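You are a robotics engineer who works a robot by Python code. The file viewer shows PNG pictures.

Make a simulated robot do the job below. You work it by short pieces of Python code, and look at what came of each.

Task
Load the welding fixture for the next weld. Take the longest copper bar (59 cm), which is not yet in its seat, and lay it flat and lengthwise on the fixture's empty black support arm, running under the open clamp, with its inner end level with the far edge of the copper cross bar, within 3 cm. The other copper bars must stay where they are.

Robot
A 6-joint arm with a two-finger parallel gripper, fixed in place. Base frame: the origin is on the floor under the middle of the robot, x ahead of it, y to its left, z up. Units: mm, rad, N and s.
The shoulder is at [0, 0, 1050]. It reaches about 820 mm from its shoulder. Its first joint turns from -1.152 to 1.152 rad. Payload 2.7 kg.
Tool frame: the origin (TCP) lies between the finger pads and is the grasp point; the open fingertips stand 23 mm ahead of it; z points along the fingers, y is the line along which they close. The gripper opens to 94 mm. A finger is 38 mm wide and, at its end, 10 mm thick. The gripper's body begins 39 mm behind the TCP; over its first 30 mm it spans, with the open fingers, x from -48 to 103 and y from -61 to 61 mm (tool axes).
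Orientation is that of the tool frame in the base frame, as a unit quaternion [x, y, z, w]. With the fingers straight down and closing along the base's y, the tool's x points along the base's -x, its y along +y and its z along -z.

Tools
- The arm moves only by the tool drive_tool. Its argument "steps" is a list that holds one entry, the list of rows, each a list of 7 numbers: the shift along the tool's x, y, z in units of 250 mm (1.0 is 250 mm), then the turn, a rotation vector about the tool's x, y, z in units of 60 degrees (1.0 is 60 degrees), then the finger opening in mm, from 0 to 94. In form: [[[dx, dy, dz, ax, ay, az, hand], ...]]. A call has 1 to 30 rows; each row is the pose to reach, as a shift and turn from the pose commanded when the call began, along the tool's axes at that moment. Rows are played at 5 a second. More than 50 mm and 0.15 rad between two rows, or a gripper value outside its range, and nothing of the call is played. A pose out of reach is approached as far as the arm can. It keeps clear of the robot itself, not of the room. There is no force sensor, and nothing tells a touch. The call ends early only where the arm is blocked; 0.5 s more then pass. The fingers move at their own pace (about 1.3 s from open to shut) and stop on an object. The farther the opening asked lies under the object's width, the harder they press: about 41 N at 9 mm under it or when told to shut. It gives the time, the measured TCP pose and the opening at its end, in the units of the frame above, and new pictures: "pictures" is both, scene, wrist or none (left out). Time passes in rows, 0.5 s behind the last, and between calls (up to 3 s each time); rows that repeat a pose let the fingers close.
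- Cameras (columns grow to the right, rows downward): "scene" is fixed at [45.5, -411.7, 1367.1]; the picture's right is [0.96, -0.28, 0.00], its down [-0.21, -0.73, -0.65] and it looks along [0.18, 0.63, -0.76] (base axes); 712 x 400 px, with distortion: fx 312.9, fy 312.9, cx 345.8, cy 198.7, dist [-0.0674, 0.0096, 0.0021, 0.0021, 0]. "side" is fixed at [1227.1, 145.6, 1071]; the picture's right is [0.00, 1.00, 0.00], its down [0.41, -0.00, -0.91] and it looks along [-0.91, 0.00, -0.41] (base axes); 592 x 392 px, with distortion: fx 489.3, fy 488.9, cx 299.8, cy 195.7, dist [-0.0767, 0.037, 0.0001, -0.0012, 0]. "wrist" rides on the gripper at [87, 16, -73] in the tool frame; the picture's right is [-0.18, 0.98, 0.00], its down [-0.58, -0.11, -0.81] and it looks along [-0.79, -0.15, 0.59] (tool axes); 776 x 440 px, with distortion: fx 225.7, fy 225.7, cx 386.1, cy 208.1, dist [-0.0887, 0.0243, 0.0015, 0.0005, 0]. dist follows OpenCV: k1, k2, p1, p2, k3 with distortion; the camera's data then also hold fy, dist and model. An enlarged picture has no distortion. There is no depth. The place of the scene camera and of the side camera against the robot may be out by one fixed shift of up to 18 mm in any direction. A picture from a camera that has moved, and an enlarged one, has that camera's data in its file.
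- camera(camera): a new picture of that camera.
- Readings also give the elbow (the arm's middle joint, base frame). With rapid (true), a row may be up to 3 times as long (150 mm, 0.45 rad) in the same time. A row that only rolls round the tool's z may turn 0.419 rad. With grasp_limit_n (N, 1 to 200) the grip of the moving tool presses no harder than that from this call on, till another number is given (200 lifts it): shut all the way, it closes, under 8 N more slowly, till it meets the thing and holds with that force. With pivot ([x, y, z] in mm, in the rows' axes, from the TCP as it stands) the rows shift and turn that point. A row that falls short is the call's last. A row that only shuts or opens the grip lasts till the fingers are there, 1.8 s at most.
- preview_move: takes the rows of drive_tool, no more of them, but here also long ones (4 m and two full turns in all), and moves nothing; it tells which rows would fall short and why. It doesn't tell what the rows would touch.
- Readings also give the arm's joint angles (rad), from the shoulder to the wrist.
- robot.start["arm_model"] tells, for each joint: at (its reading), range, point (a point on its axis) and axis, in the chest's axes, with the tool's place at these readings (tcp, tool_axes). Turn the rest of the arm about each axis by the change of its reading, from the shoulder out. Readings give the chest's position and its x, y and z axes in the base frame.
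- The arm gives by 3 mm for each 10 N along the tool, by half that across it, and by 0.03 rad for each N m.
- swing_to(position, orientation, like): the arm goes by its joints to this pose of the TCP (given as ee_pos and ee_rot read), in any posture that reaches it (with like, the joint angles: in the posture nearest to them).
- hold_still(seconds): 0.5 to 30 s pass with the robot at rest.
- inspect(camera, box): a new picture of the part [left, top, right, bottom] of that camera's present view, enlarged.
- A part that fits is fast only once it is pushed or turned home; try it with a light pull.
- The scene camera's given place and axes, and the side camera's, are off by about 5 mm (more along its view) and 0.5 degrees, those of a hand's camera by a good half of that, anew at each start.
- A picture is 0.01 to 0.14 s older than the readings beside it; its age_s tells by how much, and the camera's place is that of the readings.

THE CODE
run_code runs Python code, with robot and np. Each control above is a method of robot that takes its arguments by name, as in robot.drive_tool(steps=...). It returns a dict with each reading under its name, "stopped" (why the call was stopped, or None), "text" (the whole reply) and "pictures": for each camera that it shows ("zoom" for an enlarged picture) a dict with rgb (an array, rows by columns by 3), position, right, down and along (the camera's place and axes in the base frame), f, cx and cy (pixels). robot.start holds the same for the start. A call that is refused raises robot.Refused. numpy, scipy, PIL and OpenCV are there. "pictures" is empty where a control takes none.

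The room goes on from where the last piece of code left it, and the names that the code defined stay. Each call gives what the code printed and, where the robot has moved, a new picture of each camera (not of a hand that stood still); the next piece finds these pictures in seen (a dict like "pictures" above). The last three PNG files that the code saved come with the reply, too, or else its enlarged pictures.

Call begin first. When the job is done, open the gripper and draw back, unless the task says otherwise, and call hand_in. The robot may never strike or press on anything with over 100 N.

Request:
begin()

```text
The code runs in /workdir/runs/start0.
t: 0.0
ee_pos: [376.9, 209.6, 929.2]
ee_rot: [0.0, 1.0, 0.0, 0.001]
finger_gap: 94.1
joint angles: [-0.62, 0.527, 0.0, 1.845, 0.0, 0.77, 0.62]
elbow: [150.8, 109.0, 1313.5]
chest position: [-1.0, -0.9, 1049.9]
chest axes: [[1.0, 0.0, 0.0], [0.0, 1.0, 0.0], [0.0, 0.0, 1.0]]
at 0 s; pictures: scene, wrist, side
```

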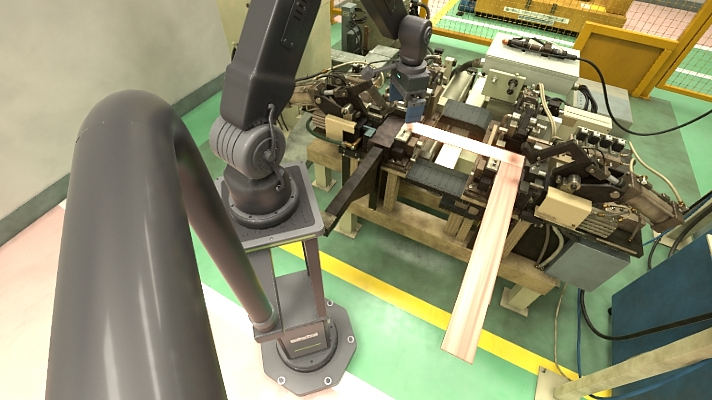

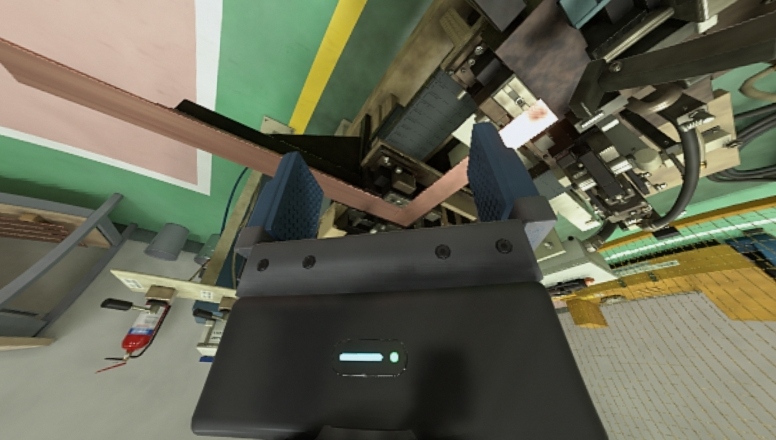

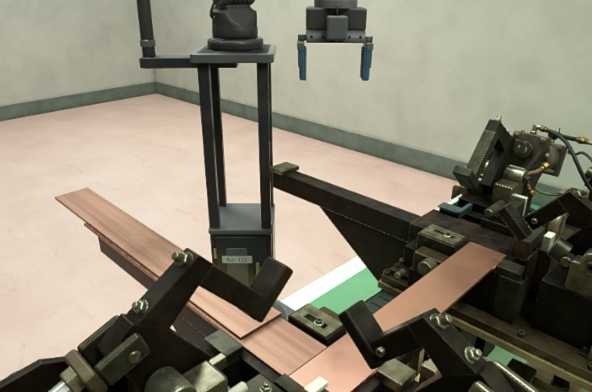

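```python
print(robot.start.keys())
print(robot.start['text'] if 'text' in robot.start else '')
print(robot.start['arm_model'])
for k,v in robot.start['pictures'].items():
    print(k,{a:b for a,b in v.items() if a!='rgb'})
from PIL import Image
def zoom(cam,box,name):
    r=robot.inspect(camera=cam,box=box)
    p=r['pictures']['zoom']
    Image.fromarray(p['rgb']).save(name)
    print(name,p['rgb'].shape,{a:b for a,b in p.items() if a!='rgb'})
    return p
z1=zoom('scene',[300,70,580,230],'a.png')
z2=zoom('side',[40,160,340,390],'b.png')
z3=zoom('side',[260,120,592,392],'c.png')
```

```text
dict_keys(['stopped', 'text', 't', 'ee_pos', 'ee_rot', 'finger_gap', 'joint angles', 'elbow', 'chest position', 'chest axes', 'pictures', 'arm_model'])
t: 0.0
ee_pos: [376.9, 209.6, 929.2]
ee_rot: [0.0, 1.0, 0.0, 0.001]
finger_gap: 94.1
joint angles: [-0.62, 0.527, 0.0, 1.845, 0.0, 0.77, 0.62]
elbow: [150.8, 109.0, 1313.5]
chest position: [-1.0, -0.9, 1049.9]
chest axes: [[1.0, 0.0, 0.0], [0.0, 1.0, 0.0], [0.0, 0.0, 1.0]]
{'at': [-0.62029, 0.52779, 0.0, 1.84481, 0.0, 0.76899, 0.62029], 'range': [[-1.11701, 1.11701], [-1.46608, 2.05949], [0.0, 0.0], [0.03491, 2.56563], [-2.86234, 2.86234], [-2.00713, 2.00713], [-3.00197, 3.00197]], 'point': [[0.0, 0.0, -117.0], [0.0, 0.0, 0.0], [39.3, 28.1, 82.9], [151.0, 107.9, 262.2], [225.4, 161.0, 208.3], [376.8, 209.4, 51.9], [376.8, 209.4, -13.1]], 'axis': [[0.0, 0.0, -1.0], [-0.5813, 0.8137, 0.0], [0.0, 0.0, 0.0], [-0.5813, 0.8137, 0.0], [0.5658, 0.4042, -0.7186], [-0.5813, 0.8137, 0.0], [-0.0001, -0.0001, -1.0]], 'slides': [False, False, False, False, False, False, False], 'tcp': [376.8, 209.4, -120.1], 'tool_axes': [[-1.0, -0.0001, 0.0001], [-0.0001, 1.0, -0.0001], [-0.0001, -0.0001, -1.0]]}
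scene {'position': array([  45.5, -411.7, 1367.1]), 'right': array([ 0.9609, -0.277 ,  0.    ]), 'down': array([-0.2094, -0.7265, -0.6544]), 'along': array([ 0.1813,  0.6288, -0.7561]), 'f': 312.9, 'cx': 345.8, 'cy': 198.7, 'fy': 312.9, 'dist': array([-0.0674,  0.0096,  0.0021,  0.0021,  0.    ]), 'model': 'radial', 'age_s': 0.018}
wrist {'position': array([ 289.3,  227.1, 1004.2]), 'right': array([1.837e-01, 9.830e-01, 4.000e-04]), 'down': array([ 0.581 , -0.109 ,  0.8067]), 'along': array([ 0.793 , -0.1479, -0.591 ]), 'f': 225.7, 'cx': 386.1, 'cy': 208.1, 'fy': 225.7, 'dist': array([-0.0887,  0.0243,  0.0015,  0.0005,  0.    ]), 'model': 'radial', 'age_s': 0.043}
side {'position': array([1227.1,  145.6, 1071. ]), 'right': array([0.0026, 1.    , 0.    ]), 'down': array([ 0.4072, -0.0011, -0.9133]), 'along': array([-0.9133,  0.0024, -0.4072]), 'f': 489.3, 'cx': 299.8, 'cy': 195.7, 'fy': 488.9, 'dist': array([-0.0767,  0.037 ,  0.0001, -0.0012,  0.    ]), 'model': 'radial', 'age_s': 0.017}
a.png (398, 712, 3) {'position': array([  45.5, -411.7, 1367.1]), 'right': array([ 0.9609, -0.277 ,  0.    ]), 'down': array([-0.2094, -0.7265, -0.6544]), 'along': array([ 0.1813,  0.6288, -0.7561]), 'f': 742.8, 'cx': 120.4, 'cy': 321.7, 'age_s': 0.018}
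b.png (393, 592, 3) {'position': array([1227.1,  145.6, 1071. ]), 'right': array([0.0026, 1.    , 0.    ]), 'down': array([ 0.4072, -0.0011, -0.9133]), 'along': array([-0.9133,  0.0024, -0.4072]), 'f': 813.7, 'cx': 483.6, 'cy': 60.5, 'age_s': 0.017}
c.png (393, 592, 3) {'position': array([1227.1,  145.6, 1071. ]), 'right': array([0.0026, 1.    , 0.    ]), 'down': array([ 0.4072, -0.0011, -0.9133]), 'along': array([-0.9133,  0.0024, -0.4072]), 'f': 683.9, 'cx': 156.4, 'cy': 108.6, 'age_s': 0.017}
at 0 s; pictures: a.png, b.png, c.png
```

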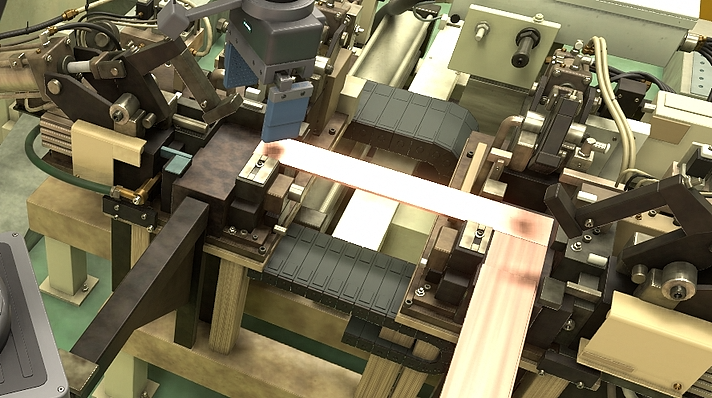

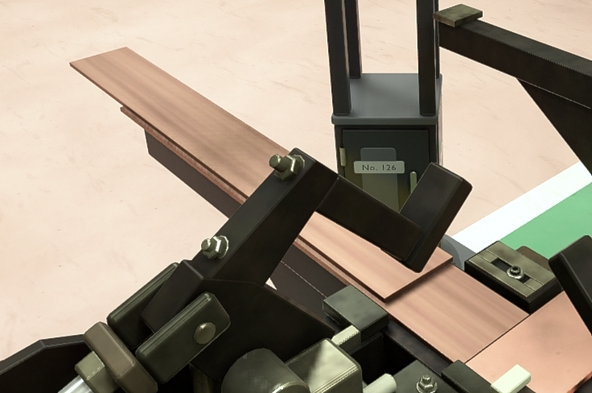

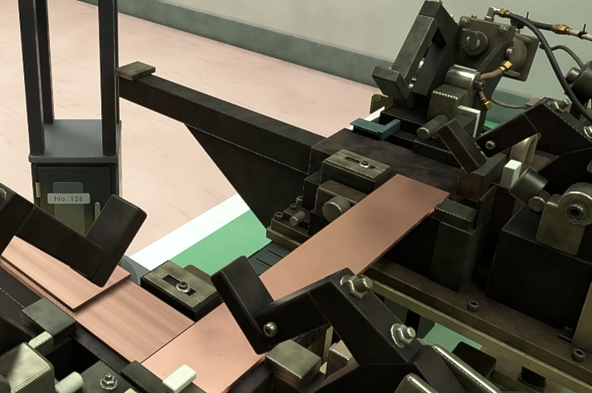

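```python
import cv2
from scipy.spatial.transform import Rotation as Rot
def ray(p,u,v):
    K=np.array([[p['f'],0,p['cx']],[0,p.get('fy',p['f']),p['cy']],[0,0,1.]])
    d=p.get('dist',None)
    d=np.zeros(5) if d is None else np.array(d,float)
    x,y=cv2.undistortPointsIter(np.array([[[u,v]]],float),K,d,None,None,(3,100,1e-9))[0,0]
    r=x*np.array(p['right'])+y*np.array(p['down'])+np.array(p['along'])
    return np.array(p['position'],float),r/np.linalg.norm(r)
def proj(p,X):
    X=np.atleast_2d(np.array(X,float))-np.array(p['position'])
    c=np.stack([X@p['right'],X@p['down'],X@p['along']],1)
    K=np.array([[p['f'],0,p['cx']],[0,p.get('fy',p['f']),p['cy']],[0,0,1.]])
    d=p.get('dist',None)
    d=np.zeros(5) if d is None else np.array(d,float)
    return cv2.projectPoints(c,np.zeros(3),np.zeros(3),K,d)[0][:,0]
def tri(*obs):
    A=np.zeros((3,3));b=np.zeros(3);R=[]
    for p,u,v in obs:
        o,r=ray(p,u,v);M=np.eye(3)-np.outer(r,r);A+=M;b+=M@o;R.append((o,M))
    X=np.linalg.solve(A,b)
    return X.round(1),[round(float(np.linalg.norm(M@(X-o))),1) for o,M in R]
def onz(p,u,v,z):
    o,r=ray(p,u,v);return (o+r*(z-o[2])/r[2]).round(1)
S0=robot.start['pictures']
z4=zoom('scene',[420,230,540,380],'a.png')
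z5=zoom('scene',[460,130,560,230],'b.png')
z6=zoom('scene',[315,100,445,240],'c.png')
```

```text
a.png (398, 712, 3) {'position': array([  45.5, -411.7, 1367.1]), 'right': array([ 0.9609, -0.277 ,  0.    ]), 'down': array([-0.2094, -0.7265, -0.6544]), 'along': array([ 0.1813,  0.6288, -0.7561]), 'f': 791.1, 'cx': 6.4, 'cy': -79.4, 'age_s': 0.018}
b.png (398, 712, 3) {'position': array([  45.5, -411.7, 1367.1]), 'right': array([ 0.9609, -0.277 ,  0.    ]), 'down': array([-0.2094, -0.7265, -0.6544]), 'along': array([ 0.1813,  0.6288, -0.7561]), 'f': 1204.9, 'cx': -291.0, 'cy': 274.8, 'age_s': 0.018}
c.png (398, 712, 3) {'position': array([  45.5, -411.7, 1367.1]), 'right': array([ 0.9609, -0.277 ,  0.    ]), 'down': array([-0.2094, -0.7265, -0.6544]), 'along': array([ 0.1813,  0.6288, -0.7561]), 'f': 878.5, 'cx': 258.6, 'cy': 281.1, 'age_s': 0.018}
at 0 s; pictures: a.png, b.png, c.png
```

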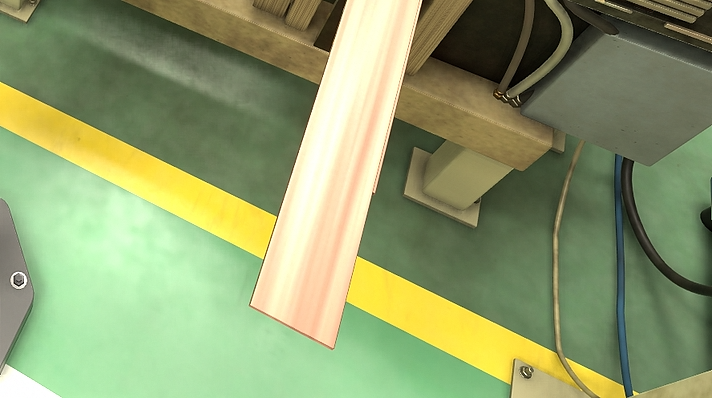

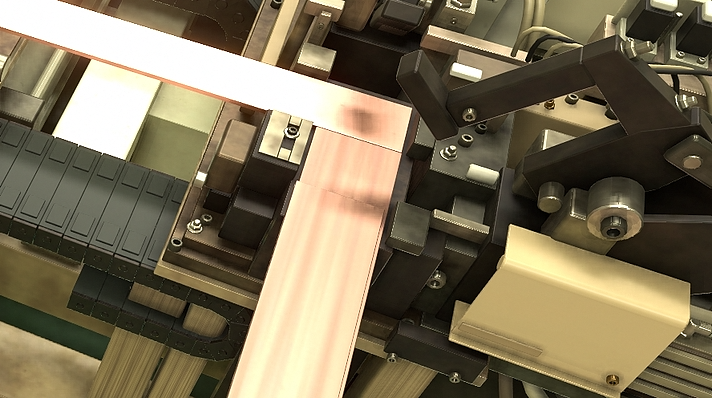

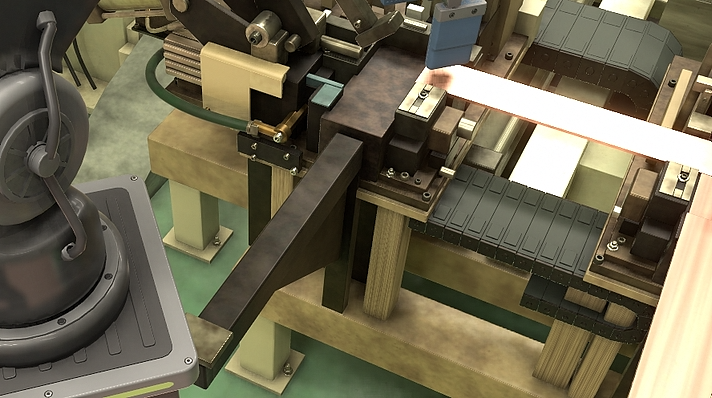

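```python
A=tri((z4,250,305),(z2,127,47));B=tri((z4,333,349),(z2,70,62))
C=tri((z5,296,181),(z2,453,256));D=tri((z5,389,204),(z2,385,299))
print(A,B,C,D)
print(np.linalg.norm(A[0]-B[0]),np.linalg.norm(C[0]-D[0]),np.linalg.norm(A[0]-C[0]),np.linalg.norm(B[0]-D[0]))
print('seated bar inner', tri((z5,315,127),(z2,528,315)),tri((z5,403,152),(z2,464,364)))
print('seated outer', tri((z4,375,193),(z2,121,108)))
print('arm root', tri((z6,362,143),(z3,310,147)))
print('arm pad', tri((z6,232,333),(z3,130,76)))
print('table', tri((z6,384,141),(z3,311,148)))
print('crossbar left near', tri((z6,427,80),(z3,398,175)))
z7=zoom('side',[260,140,400,240],'a.png')
z8=zoom('side',[400,180,540,290],'b.png')
z9=zoom('scene',[370,95,440,165],'c.png')
```

```text
(array([ 290. , -292.7,  673.1]), [4.5, 4.5]) (array([ 338.1, -340.7,  673.8]), [5.2, 5.2]) (array([702.7, 126.7, 670.8]), [4.4, 4.4]) (array([756.5,  80. , 674.2]), [5.3, 5.3])
67.95660379977801 71.32243686246282 588.4071209630284 593.3356638531009
seated bar inner (array([762.3, 183.4, 664.7]), [5.2, 5.2]) (array([813.4, 136.5, 666.9]), [3.2, 3.2])
seated outer (array([ 444.7, -238.2,  667.5]), [5.0, 5.0])
arm root (array([403.5, 359.3, 650.9]), [5.5, 5.5])
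arm pad (array([170.3, 108.9, 662.4]), [5.3, 5.3])
table (array([427.5, 352.1, 658.9]), [1.7, 1.7])
crossbar left near (array([519.1, 435.7, 671.1]), [2.8, 2.8])
a.png (393, 592, 3) {'position': array([1227.1,  145.6, 1071. ]), 'right': array([0.0026, 1.    , 0.    ]), 'down': array([ 0.4072, -0.0011, -0.9133]), 'along': array([-0.9133,  0.0024, -0.4072]), 'f': 1909.4, 'cx': 177.3, 'cy': 218.6, 'age_s': 0.017}
b.png (393, 592, 3) {'position': array([1227.1,  145.6, 1071. ]), 'right': array([0.0026, 1.    , 0.    ]), 'down': array([ 0.4072, -0.0011, -0.9133]), 'along': array([-0.9133,  0.0024, -0.4072]), 'f': 1709.5, 'cx': -308.4, 'cy': 55.8, 'age_s': 0.017}
c.png (398, 712, 3) {'position': array([  45.5, -411.7, 1367.1]), 'right': array([ 0.9609, -0.277 ,  0.    ]), 'down': array([-0.2094, -0.7265, -0.6544]), 'along': array([ 0.1813,  0.6288, -0.7561]), 'f': 1738.9, 'cx': 23.5, 'cy': 585.0, 'age_s': 0.018}
at 0 s; pictures: a.png, b.png, c.png
```

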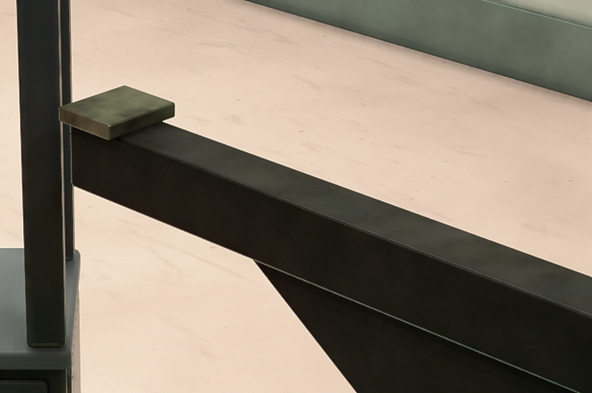

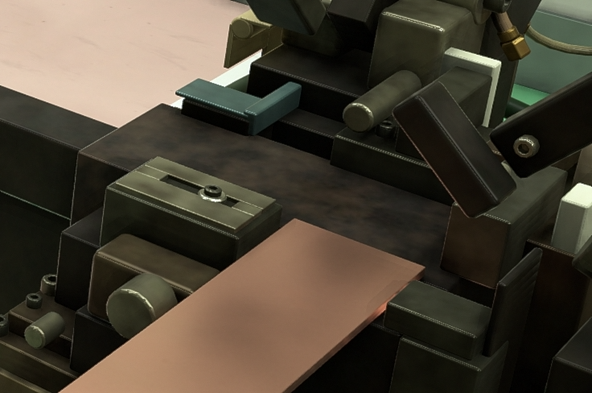

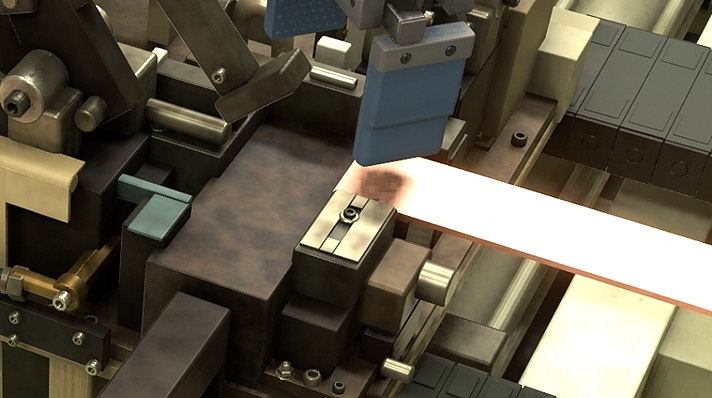

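```python
cmdP=np.array(robot.start['ee_pos'],float); cmdR=Rot.from_quat([0,1,0,0])
last=robot.start
def Rdown(yaw_deg,pitch_deg=0,roll_deg=0):
    # yaw: heading of -tool x; pitch about tool y; roll about tool x
    return Rot.from_euler('z',yaw_deg,degrees=True)*Rot.from_quat([0,1,0,0])*Rot.from_euler('y',pitch_deg,degrees=True)*Rot.from_euler('x',roll_deg,degrees=True)
grip=94
def mkrows(P,R,hand,step=30,astep=0.1,hold=0,ease=False):
    dp=cmdR.inv().apply(np.array(P,float)-cmdP); rv=(cmdR.inv()*R).as_rotvec()
    n=int(max(1,np.ceil(np.linalg.norm(dp)/step),np.ceil(np.linalg.norm(rv)/astep)))
    if ease:
        n=int(np.ceil(n*1.57)); s=[(1-np.cos(np.pi*(i+1)/n))/2 for i in range(n)]
    else: s=[(i+1)/n for i in range(n)]
    s+= [1]*hold
    return [list(map(float,np.r_[dp*k/250,rv*k/(np.pi/3),hand])) for k in s]
def show(r):
    R=Rot.from_quat(r['ee_rot'])
    print('t',r['t'],'pos',r['ee_pos'],'cmd',cmdP.round(1),'roterr(deg,tool)',np.degrees((cmdR.inv()*R).as_rotvec()).round(2),'gap',r['finger_gap'],'q',r['joint angles'],'stopped',r['stopped'])
def move(P,R=None,hand=None,step=30,astep=0.1,hold=0,ease=False,**kw):
    global cmdP,cmdR,grip,last
    R=cmdR if R is None else R
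    hand=grip if hand is None else hand
    rows=mkrows(P,R,hand,step,astep,hold,ease)
    assert len(rows)<=30,len(rows)
    r=robot.drive_tool(steps=[rows],**kw)
    cmdP=np.array(P,float);cmdR=R;grip=hand;last=r
    show(r)
    if r['stopped']: print(r['text'])
    return r
def preview(P,R=None):
    R=cmdR if R is None else R
    print(robot.preview_move(steps=[mkrows(P,R,grip,50,0.15)])['text'])
def cam(c,name=None):
    p=robot.camera(camera=c)['pictures'][c]
    if name: Image.fromarray(p['rgb']).save(name)
    return p
preview([330,290,860],Rdown(45))
move([330,290,860],Rdown(45))
W1=cam('wrist')
```

```text
every row is in reach
t 2.0 pos [330.7, 290.0, 862.1] cmd [330. 290. 860.] roterr(deg,tool) [ 0.26 -0.02  0.18] gap 94.1 q [-0.833, 0.698, 0.0, 1.822, -0.009, 0.621, 0.056] stopped None
at 2 s; pictures: scene, wrist, side
```

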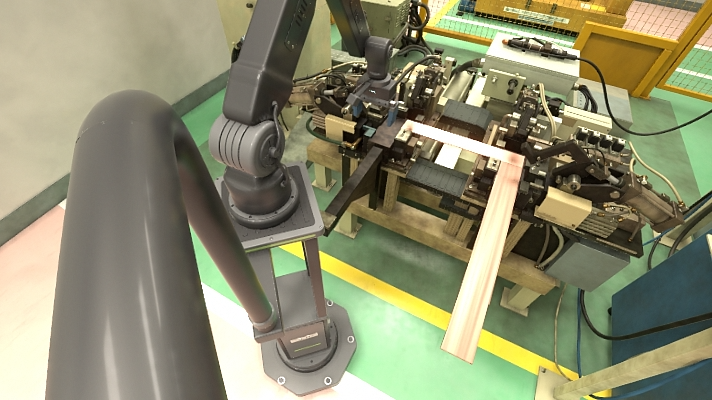

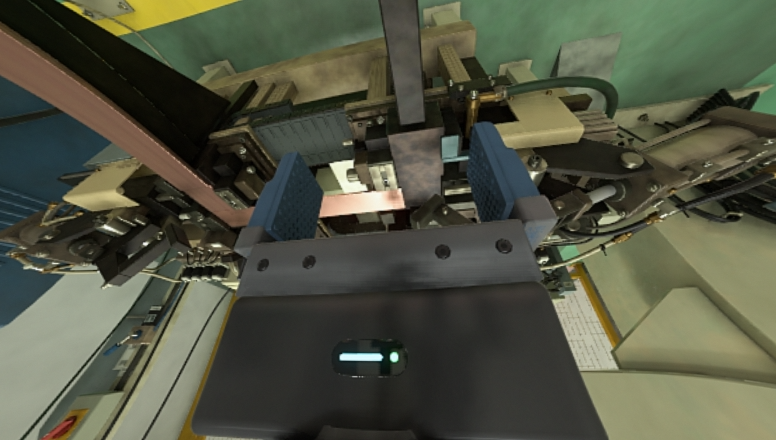

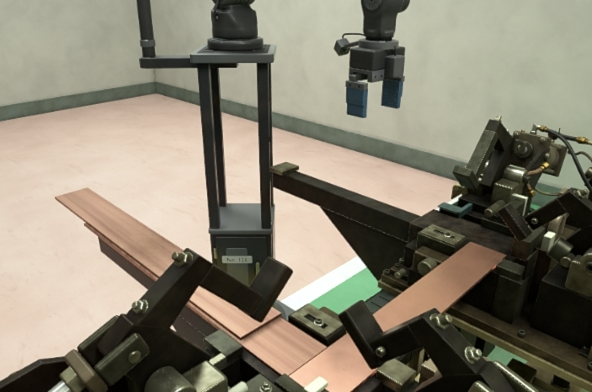

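```python
w1=zoom('wrist',[330,100,490,235],'a.png')
move([430,400,900],Rdown(45))
W2=cam('wrist','c.png')
w2=zoom('wrist',[310,20,500,200],'b.png')
```

```text
a.png (443, 776, 3) {'position': array([255.5, 239.5, 935.7]), 'right': array([-0.5651,  0.825 , -0.006 ]), 'down': array([0.4841, 0.3375, 0.8073]), 'along': array([ 0.668 ,  0.4533, -0.5901]), 'f': 713.8, 'cx': 308.4, 'cy': 356.0, 'age_s': 0.045}
t 3.7 pos [428.6, 400.4, 901.0] cmd [430. 400. 900.] roterr(deg,tool) [0.32 0.13 0.18] gap 94.1 q [-0.834, 1.019, 0.0, 1.026, -0.005, 1.098, 0.056] stopped None
b.png (443, 776, 3) {'position': array([355.3, 351. , 974.9]), 'right': array([-0.5607,  0.8279, -0.0049]), 'down': array([0.4887, 0.3358, 0.8052]), 'along': array([ 0.6683,  0.4491, -0.593 ]), 'f': 512.9, 'cx': 341.4, 'cy': 460.8, 'age_s': 0.023}
at 4 s; pictures: scene, wrist, side, a.png, c.png, b.png
```

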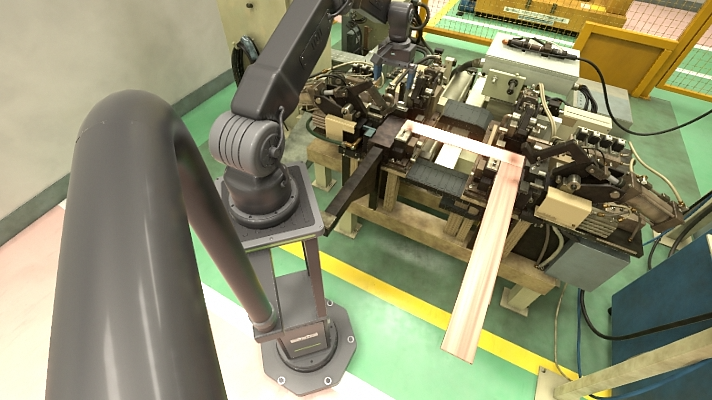

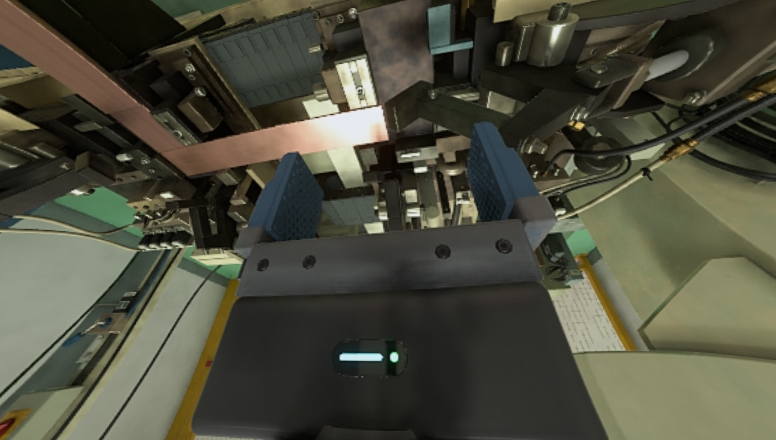

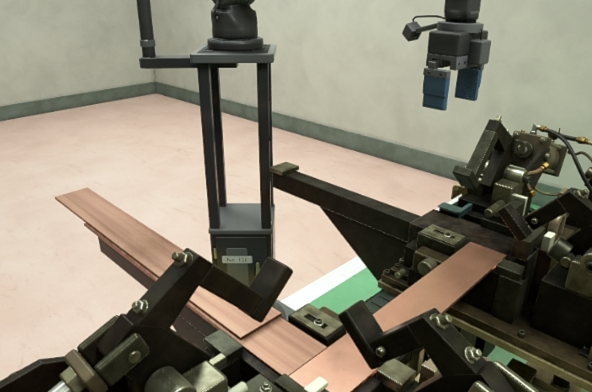

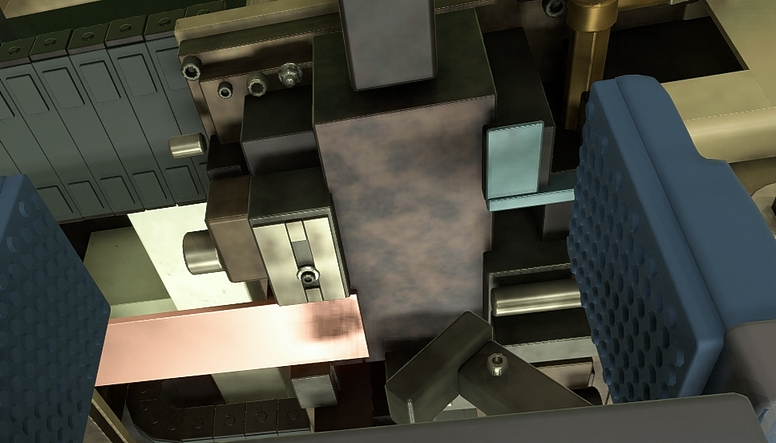

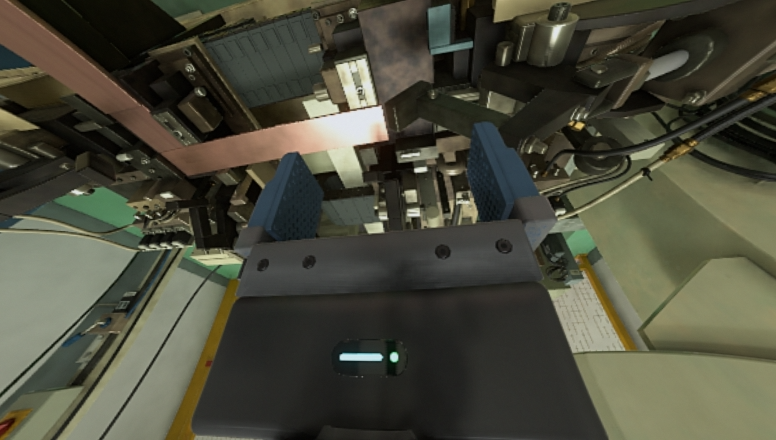

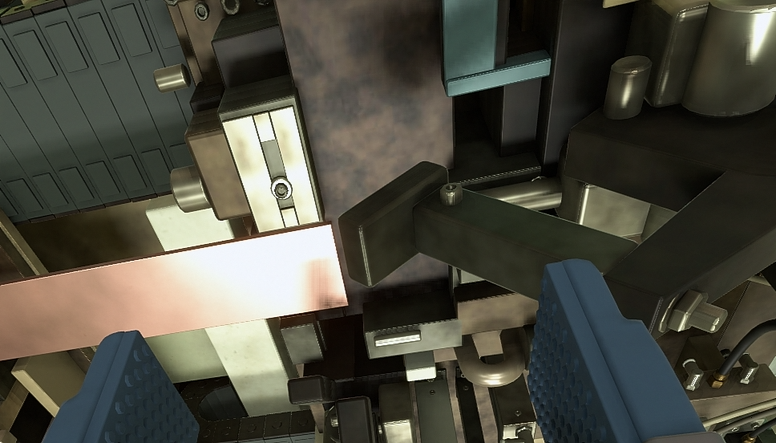

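```python
d=np.array([1,1,0])/2**.5; n=np.array([-1,1,0])/2**.5
def sn(X): 
    X=np.array(X); return np.array([X@d,X@n,X[2]]).round(1)
def T(name,*o):
    X,e=tri(*o); print(name,X,'s,n,z',sn(X),e); return X
T('cb near',(w1,356,293),(w2,331,224));T('cb near +side',(w1,356,293),(w2,331,224),(z8,295,219))
T('cb far',(w1,368,357),(w2,347,305));T('cb far +side',(w1,368,357),(w2,347,305),(z8,425,267))
T('screw',(w1,308,275),(w2,281,188));T('screw side',(w1,308,275),(w2,281,188),(z8,212,190));T('screw scene',(w1,308,275),(w2,281,188),(z9,349,213))
T('teal',(w1,490,211),(w2,448,96))
T('clamp1',(w1,469,311),(w2,423,161));T('clamp2',(w1,386,381),(w2,339,219))
T('clamp screw',(w1,497,362),(w2,451,192))
T('guide near',(w1,329,216),(w2,293,106))
move([250,220,820],Rdown(45,-25))
W3=cam('wrist')
```

```text
cb near [506.5 443.6 653.2] s,n,z [671.8 -44.5 653.2] [0.2, 0.2]
cb near +side [502.1 440.5 660. ] s,n,z [666.5 -43.6 660. ] [1.6, 1.5, 0.6]
cb far [550.  486.6 656.7] s,n,z [733.  -44.8 656.7] [0.5, 0.5]
cb far +side [547.5 485.  660.2] s,n,z [730.1 -44.2 660.2] [1.2, 0.7, 1.0]
screw [498.9 403.6 665.5] s,n,z [638.2 -67.4 665.5] [0.3, 0.3]
screw side [494.6 401.2 672. ] s,n,z [633.4 -66.  672. ] [1.5, 1.7, 0.6]
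screw scene [493.4 400.6 678.4] s,n,z [632.2 -65.6 678.4] [5.4, 0.7, 5.4]
teal [409.4 453.5 663.3] s,n,z [610.2  31.2 663.3] [0.5, 0.5]
clamp1 [423.7 441.9 724.7] s,n,z [612.1  12.9 724.7] [0.8, 0.8]
clamp2 [453.7 415.4 757.2] s,n,z [614.5 -27.1 757.2] [0.3, 0.3]
clamp screw [418.8 449.4 753.3] s,n,z [613.9  21.6 753.3] [0.4, 0.4]
guide near [458.9 389.  662.7] s,n,z [599.6 -49.4 662.7] [0.5, 0.5]
t 5.7 pos [305.7, 277.1, 845.4] cmd [250. 220. 820.] roterr(deg,tool) [-0.08  8.05 -0.03] gap 94.1 q [-0.857, 0.614, 0.0, 2.169, -0.298, 0.063, 0.365] stopped None
at 6 s; pictures: scene, wrist, side
```

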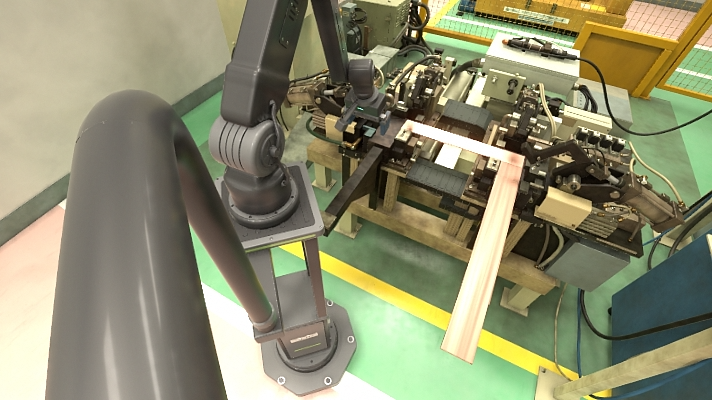

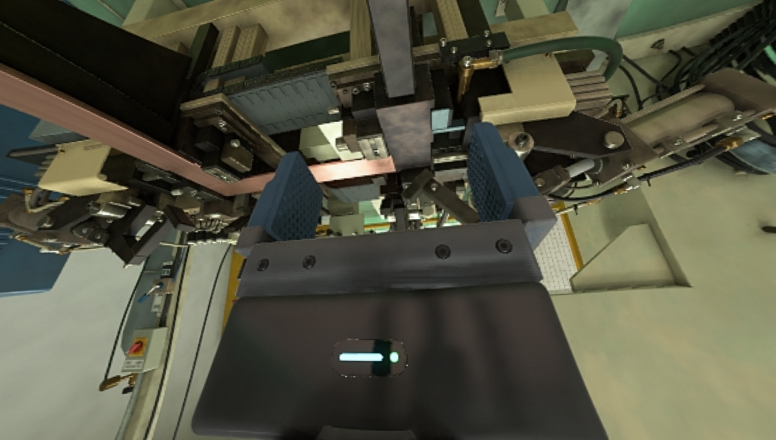

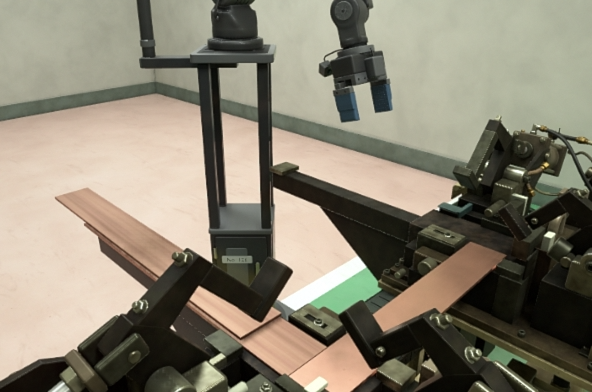

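```python
print(last['text'])
w3=zoom('wrist',[330,70,490,215],'a.png')
def swing(P,R,like=None):
    global cmdP,cmdR,last
    kw={} if like is None else {'like':like}
    r=robot.swing_to(position=list(map(float,P)),orientation=list(map(float,R.as_quat())),**kw)
    cmdP=np.array(P,float);cmdR=R;last=r;show(r);return r
swing([290,270,830],Rdown(45,20),like=[-0.83,0.7,0,1.8,0,0.9,0.05])
W4=cam('wrist')
```

```text
t: 5.7
ee_pos: [305.7, 277.1, 845.4]
ee_rot: [-0.379, 0.914, 0.057, 0.136]
finger_gap: 94.1
joint angles: [-0.857, 0.614, 0.0, 2.169, -0.298, 0.063, 0.365]
elbow: [140.4, 158.3, 1294.7]
out of reach, approached as far as the arm can: row 7 (row 7: the arm can't take that pose from this posture; short by 23.0 mm and 0.035 rad)
joints allow a turn about the tool's z of: [2.793, -4.014]
chest position: [-1.0, -0.9, 1049.9]
chest axes: [[1.0, 0.0, 0.0], [0.0, 1.0, 0.0], [0.0, 0.0, 1.0]]
a.png (443, 776, 3) {'position': array([219.3, 215. , 889.6]), 'right': array([-0.5734,  0.8173,  0.0555]), 'down': array([0.3031, 0.1487, 0.9412]), 'along': array([ 0.7611,  0.5565, -0.3331]), 'f': 655.4, 'cx': 314.3, 'cy': 422.3, 'age_s': 0.034}
t 7.4 pos [289.5, 269.7, 830.6] cmd [290. 270. 830.] roterr(deg,tool) [ 0.1  -0.01 -0.14] gap 94.1 q [-0.862, 0.829, 0.0, 1.731, 0.031, 0.929, 0.051] stopped None
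at 7 s; pictures: scene, wrist, side, a.png
```

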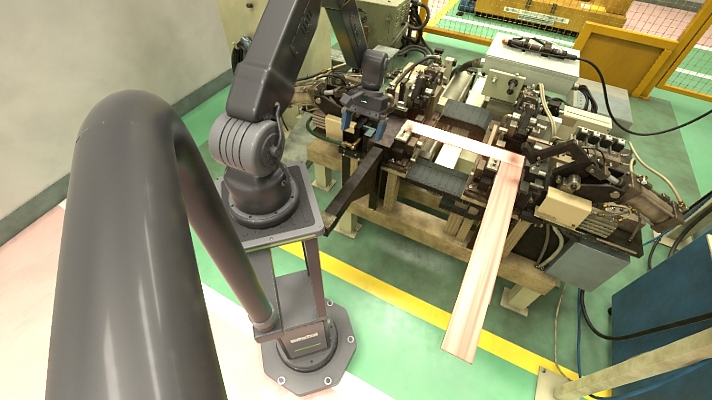

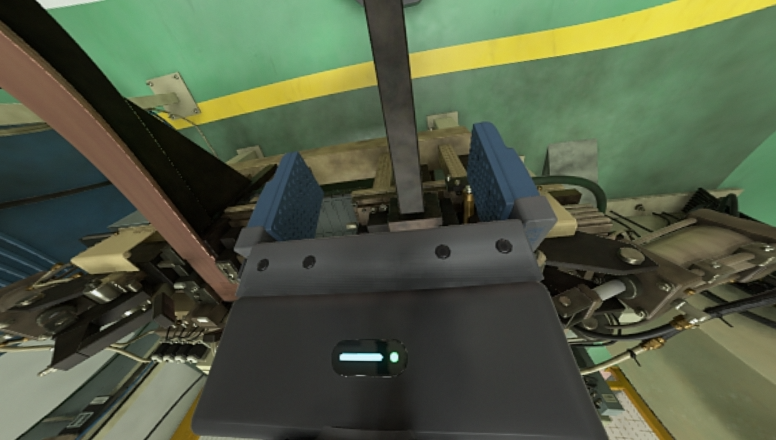

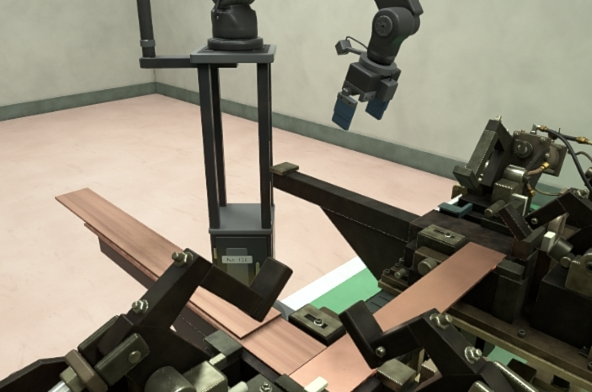

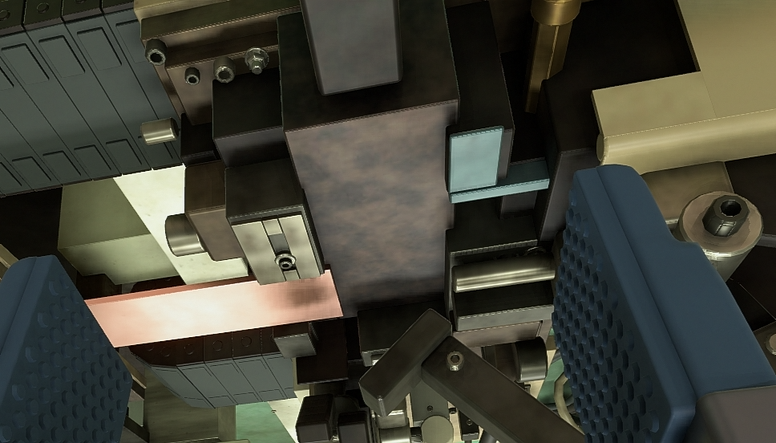

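```python
preview([270,250,800],Rdown(45,50))
move([270,250,800],Rdown(45,50))
W5=cam('wrist')
w5=zoom('wrist',[280,0,500,200],'a.png')
```

```text
every row is in reach
t 9.0 pos [271.3, 251.3, 800.8] cmd [270. 250. 800.] roterr(deg,tool) [-0.01 -0.05  0.13] gap 94.1 q [-0.853, 1.121, 0.0, 1.435, 0.054, 1.457, 0.04] stopped None
a.png (443, 776, 3) {'position': array([258.8, 262.9, 914.5]), 'right': array([-0.6096,  0.7802, -0.1404]), 'down': array([0.7795, 0.6221, 0.0724]), 'along': array([ 0.144 , -0.0654, -0.9874]), 'f': 458.5, 'cx': 379.7, 'cy': 458.8, 'age_s': 0.026}
at 9 s; pictures: scene, wrist, side, a.png
```

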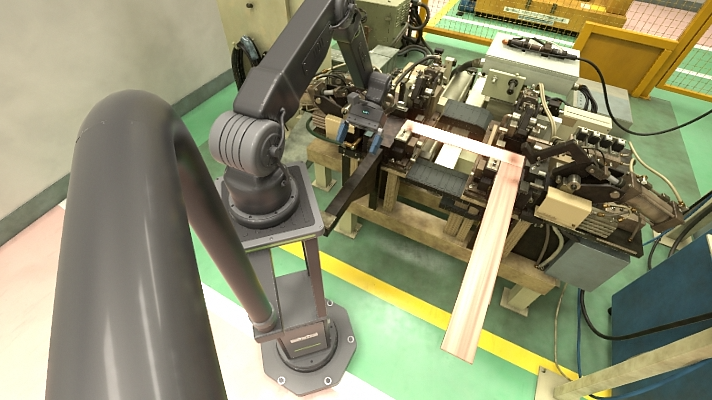

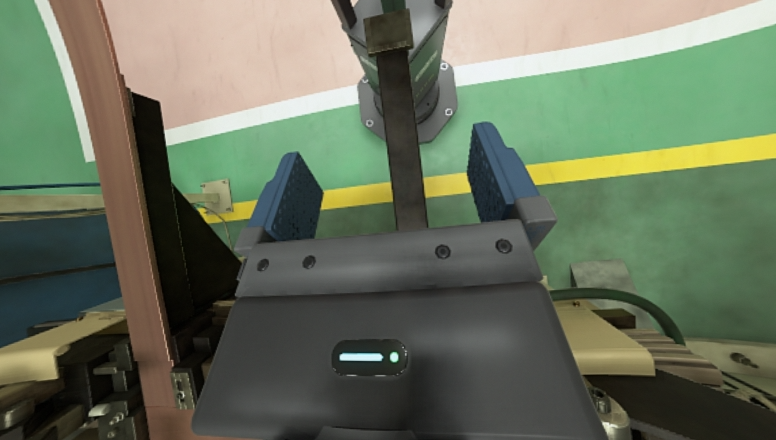

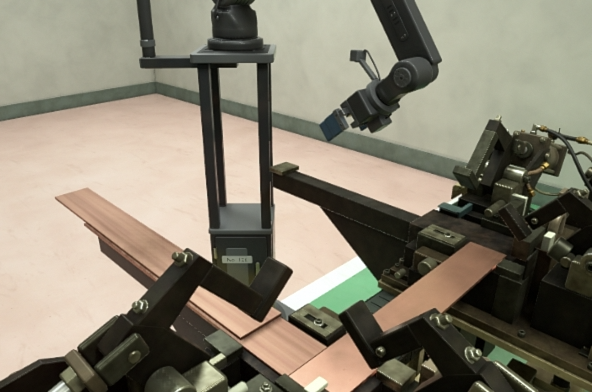

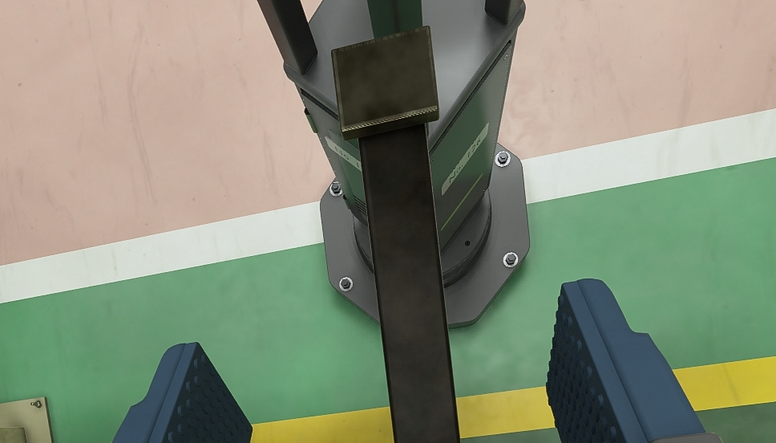

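```python
preview([340,160,770],Rdown(20,62))
move([340,160,770],Rdown(20,62))
W6=cam('wrist')
print(proj(W6,[[150,120,660],[75,75,700]]))
u,v=proj(W6,[[150,120,660]])[0]
w6=zoom('wrist',[int(u-110),0,int(u+110),int(v+70)],'a.png')
```

```text
every row is in reach
t 10.5 pos [340.9, 158.5, 770.2] cmd [340. 160. 770.] roterr(deg,tool) [-0.07 -0.05 -0.2 ] gap 94.1 q [-0.501, 1.342, 0.0, 1.166, 0.138, 1.709, 0.089] stopped None
[[411.74474499  47.641467  ]
 [385.40214047 -44.7007381 ]]
a.png (443, 776, 3) {'position': array([356. , 181.2, 881.2]), 'right': array([-0.255 ,  0.9539, -0.1585]), 'down': array([ 0.9629,  0.2354, -0.1325]), 'along': array([-0.0891, -0.1864, -0.9785]), 'f': 734.4, 'cx': 299.4, 'cy': 740.7, 'age_s': 0.044}
at 10 s; pictures: scene, wrist, side, a.png
```

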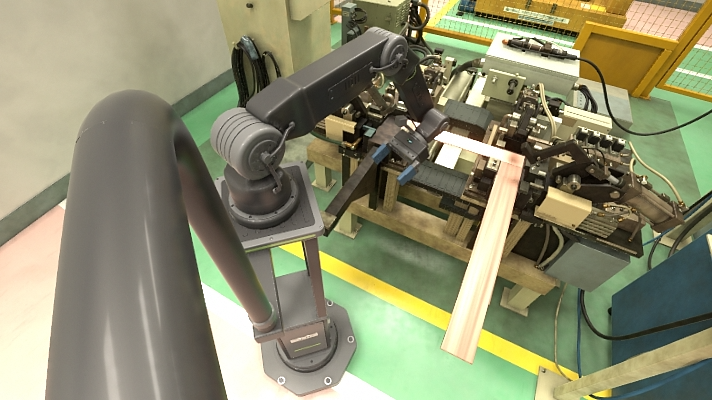

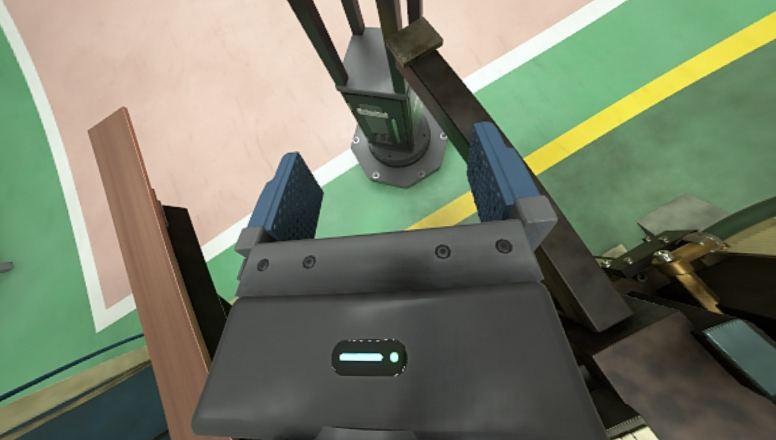

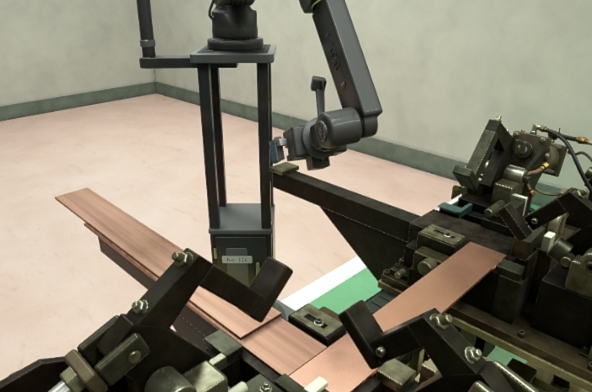

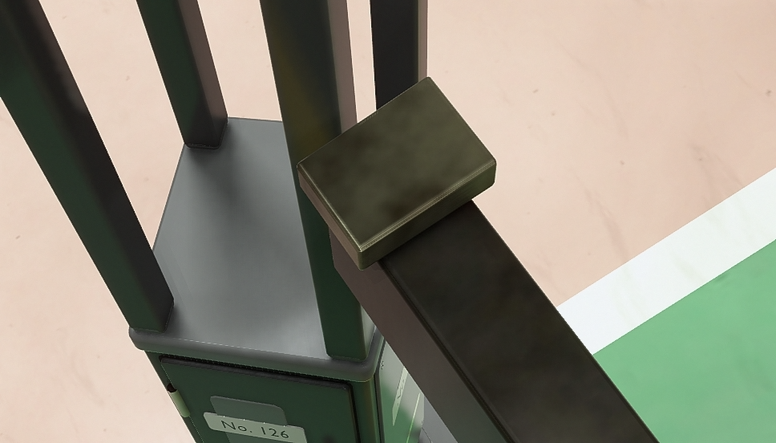

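```python
T('pad1',(w5,332,49),(w6,297,164));T('pad2',(w5,429,26),(w6,429,76));T('pad3',(w5,437,107),(w6,496,162));T('pad4',(w5,341,128),(w6,360,250))
T('pad1s',(w5,332,49),(w6,297,164),(z7,60,108));T('pad2s',(w5,429,26),(w6,429,76),(z7,124,85));T('pad3s',(w5,437,107),(w6,496,162),(z7,174,102));T('pad4s',(w5,341,128),(w6,360,250),(z7,110,125))
w6b=zoom('wrist',[560,270,776,440],'a.png')
w6c=zoom('wrist',[60,90,230,260],'b.png')
z10=zoom('side',[170,30,300,270],'c.png')
```

```text
pad1 [133.7  83.1 650.3] s,n,z [153.3 -35.8 650.3] [0.8, 0.8]
pad2 [ 96.7 122.2 651.6] s,n,z [154.8  18.  651.6] [1.0, 1.0]
pad3 [127.3 152.4 652.1] s,n,z [197.8  17.7 652.1] [0.4, 0.4]
pad4 [164.7 114.1 651.6] s,n,z [197.1 -35.8 651.6] [0.4, 0.4]
pad1s [134.3  81.6 653.7] s,n,z [152.7 -37.3 653.7] [4.0, 2.2, 6.1]
pad2s [ 98.1 120.5 655.6] s,n,z [154.6  15.8 655.6] [4.4, 2.1, 6.5]
pad3s [129.5 151.1 657. ] s,n,z [198.4  15.3 657. ] [3.4, 2.2, 5.4]
pad4s [165.7 112.9 655.5] s,n,z [197.  -37.3 655.5] [3.3, 2.3, 5.6]
a.png (443, 776, 3) {'position': array([356. , 181.2, 881.2]), 'right': array([-0.255 ,  0.9539, -0.1585]), 'down': array([ 0.9629,  0.2354, -0.1325]), 'along': array([-0.0891, -0.1864, -0.9785]), 'f': 531.8, 'cx': -300.9, 'cy': -147.9, 'age_s': 0.044}
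b.png (443, 776, 3) {'position': array([356. , 181.2, 881.2]), 'right': array([-0.255 ,  0.9539, -0.1585]), 'down': array([ 0.9629,  0.2354, -0.1325]), 'along': array([-0.0891, -0.1864, -0.9785]), 'f': 539.6, 'cx': 1003.9, 'cy': 309.3, 'age_s': 0.044}
c.png (393, 592, 3) {'position': array([1227.1,  145.6, 1071. ]), 'right': array([0.0026, 1.    , 0.    ]), 'down': array([ 0.4072, -0.0011, -0.9133]), 'along': array([-0.9133,  0.0024, -0.4072]), 'f': 790.9, 'cx': 401.8, 'cy': 271.5, 'age_s': 0.018}
at 10 s; pictures: a.png, b.png, c.png
```

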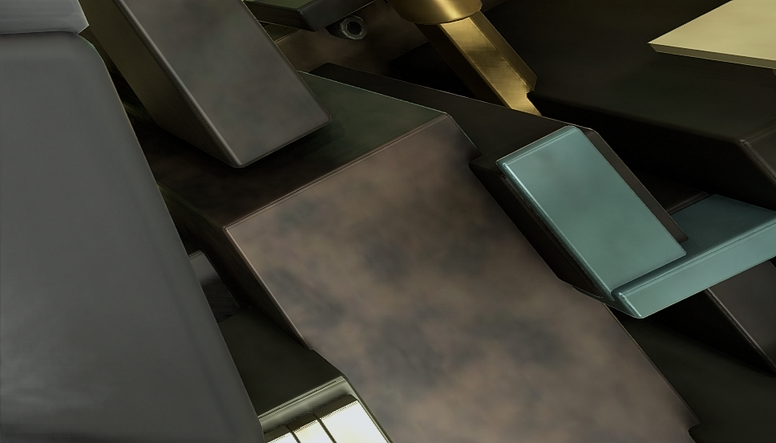

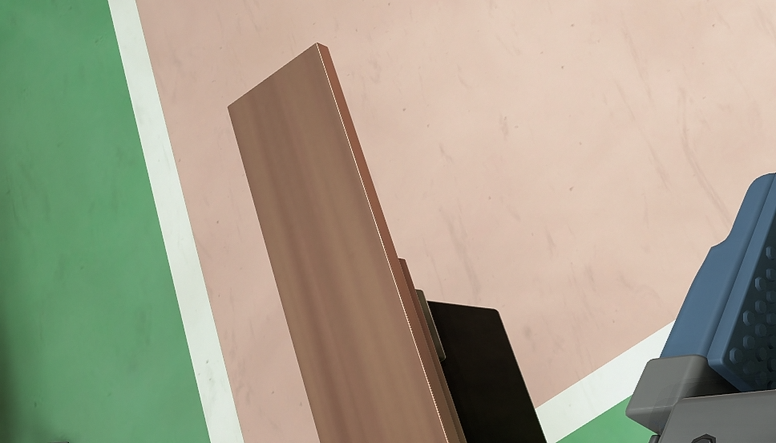

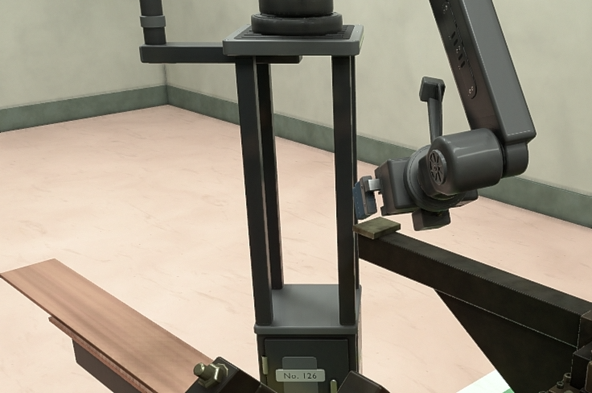

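```python
T('table L',(w6b,225,227),(w1,315,123),(w3,284,131));T('table R',(w6b,448,114),(w1,495,95),(w3,457,99))
T('arm root L',(w6b,238,167),(w1,353,90),(w3,321,95));T('arm root R',(w6b,331,121),(w1,436,77),(w3,401,82))
T('teal1',(w6b,499,162),(w1,486,127),(w3,451,133));T('teal2',(w6b,574,126),(w1,542,121),(w3,503,127))
T('post foot',(w6,365,361),(z10,355,323));T('post foot2',(w6,327,357),(z10,340,325))
T('post foot3',(w6,166,331),(z10,271,325))
T('bar A',(w6c,317,43),(z2,127,47));T('bar B',(w6c,228,106),(z2,70,62))
T('bar A',(w6c,317,43),(z4,250,305));T('bar B',(w6c,228,106),(z4,333,349))
move([420,20,850],Rdown(10,30))
preview([470,-160,790],Rdown(45,0))
move([470,-160,790],Rdown(45,0))
W7=cam('wrist')
```

```text
table L [419.1 352.7 657.3] s,n,z [545.7 -47.  657.3] [2.9, 1.3, 1.6]
table R [361.8 408.5 658.3] s,n,z [544.7  33.  658.3] [2.6, 1.6, 1.0]
arm root L [400.2 360.8 648. ] s,n,z [538.1 -27.9 648. ] [3.0, 1.4, 1.7]
arm root R [375.2 387.8 646.7] s,n,z [539.5   8.9 646.7] [3.2, 1.1, 2.1]
teal1 [371.5 412.1 668.1] s,n,z [554.1  28.7 668.1] [2.0, 1.1, 1.3]
teal2 [354.9 428.3 669.5] s,n,z [553.8  51.9 669.5] [2.5, 1.2, 1.4]
post foot [ 81.1  76.5 466.5] s,n,z [111.4  -3.3 466.5] [4.6, 4.6]
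post foot2 [ 78.5  51.3 461.3] s,n,z [ 91.8 -19.2 461.3] [4.3, 4.3]
post foot3 [ 72.1 -62.8 456.5] s,n,z [  6.6 -95.4 456.5] [5.2, 5.2]
bar A [ 278.9 -301.2  661.5] s,n,z [ -15.8 -410.2  661.5] [6.1, 6.1]
bar B [ 327.3 -350.8  661.9] s,n,z [ -16.6 -479.5  661.9] [6.6, 6.6]
bar A [ 286.6 -286.   664. ] s,n,z [ 4.000e-01 -4.049e+02  6.640e+02] [4.6, 4.6]
bar B [ 334.1 -334.3  664.2] s,n,z [-1.000e-01 -4.726e+02  6.642e+02] [5.2, 5.2]
t 12.3 pos [417.2, 21.3, 849.8] cmd [420.  20. 850.] roterr(deg,tool) [-0.09 -0.12  0.12] gap 94.1 q [-0.166, 0.913, 0.0, 1.515, -0.005, 1.236, -0.003] stopped None
every row is in reach
t 14.6 pos [471.1, -161.5, 790.2] cmd [ 470. -160.  790.] roterr(deg,tool) [0.06 0.15 0.08] gap 94.1 q [0.23, 0.988, 0.0, 1.518, -0.002, 0.637, -1.014] stopped None
at 15 s; pictures: scene, wrist, side
```

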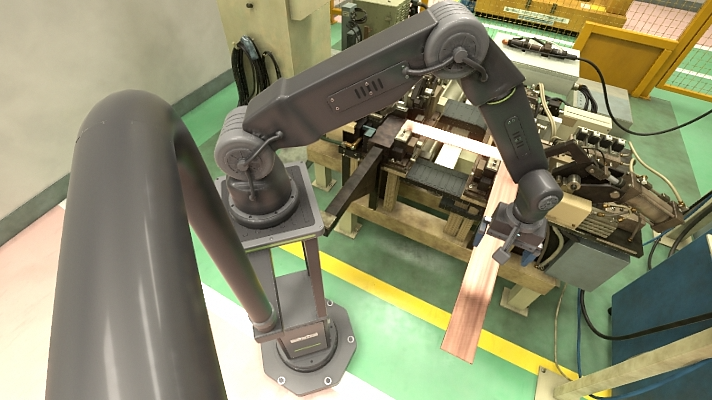

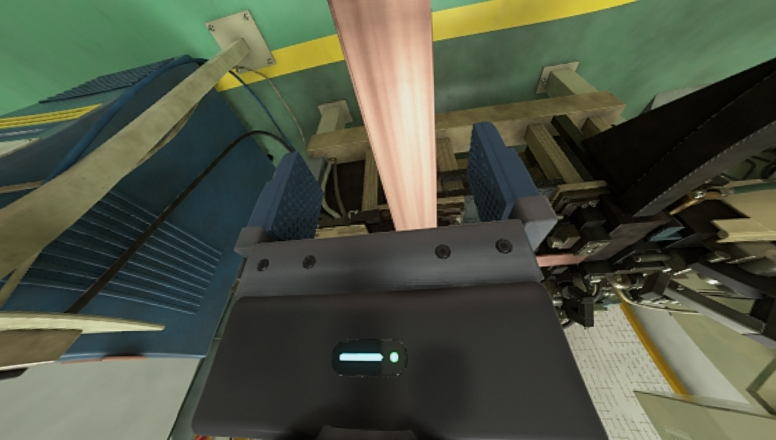

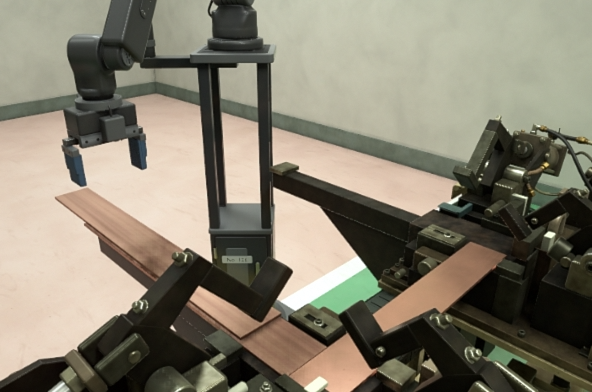

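```python
def P(s,nn,z): return s*d+nn*n+np.array([0,0,z])
def zoomat(camname,X,hw,hh,name):
    p=cam(camname)
    u,v=proj(p,[X])[0]; H,W=p['rgb'].shape[:2]
    box=[int(max(0,u-hw)),int(max(0,v-hh)),int(min(W,u+hw)),int(min(H,v+hh))]
    return zoom(camname,box,name)
move(P(400,-441,850),Rdown(45,0))
W8=cam('wrist'); w8=zoomat('wrist',P(620,-441,662),90,50,'a.png')
preview(P(480,-330,830),Rdown(10,0))
move(P(480,-330,830),Rdown(10,0))
W9=cam('wrist'); w9=zoomat('wrist',P(620,-441,662),110,62,'b.png')
```

```text
t 16.5 pos [595.5, -29.3, 849.3] cmd [594.7 -29.  850. ] roterr(deg,tool) [0.02 0.26 0.23] gap 94.1 q [-0.035, 1.14, 0.0, 0.956, -0.003, 1.049, -0.747] stopped None
a.png (443, 776, 3) {'position': array([521.3, -78.1, 924.9]), 'right': array([-0.5638,  0.8259, -0.0022]), 'down': array([0.4897, 0.3365, 0.8043]), 'along': array([ 0.665 ,  0.4524, -0.5942]), 'f': 949.1, 'cx': 291.1, 'cy': 300.4, 'age_s': 0.032}
every row is in reach
t 18.4 pos [571.8, 106.5, 830.0] cmd [572.8 106.1 830. ] roterr(deg,tool) [ 0.24 -0.09 -0.1 ] gap 94.1 q [-0.269, 1.126, 0.0, 1.054, -0.003, 0.96, 0.094] stopped None
b.png (443, 776, 3) {'position': array([482. , 107.8, 903.7]), 'right': array([ 1.01e-02,  1.00e+00, -9.00e-04]), 'down': array([ 0.59  , -0.0052,  0.8074]), 'along': array([ 0.8074, -0.0088, -0.59  ]), 'f': 769.1, 'cx': 341.1, 'cy': 307.8, 'age_s': 0.033}
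at 18 s; pictures: scene, wrist, side, a.png, b.png
```

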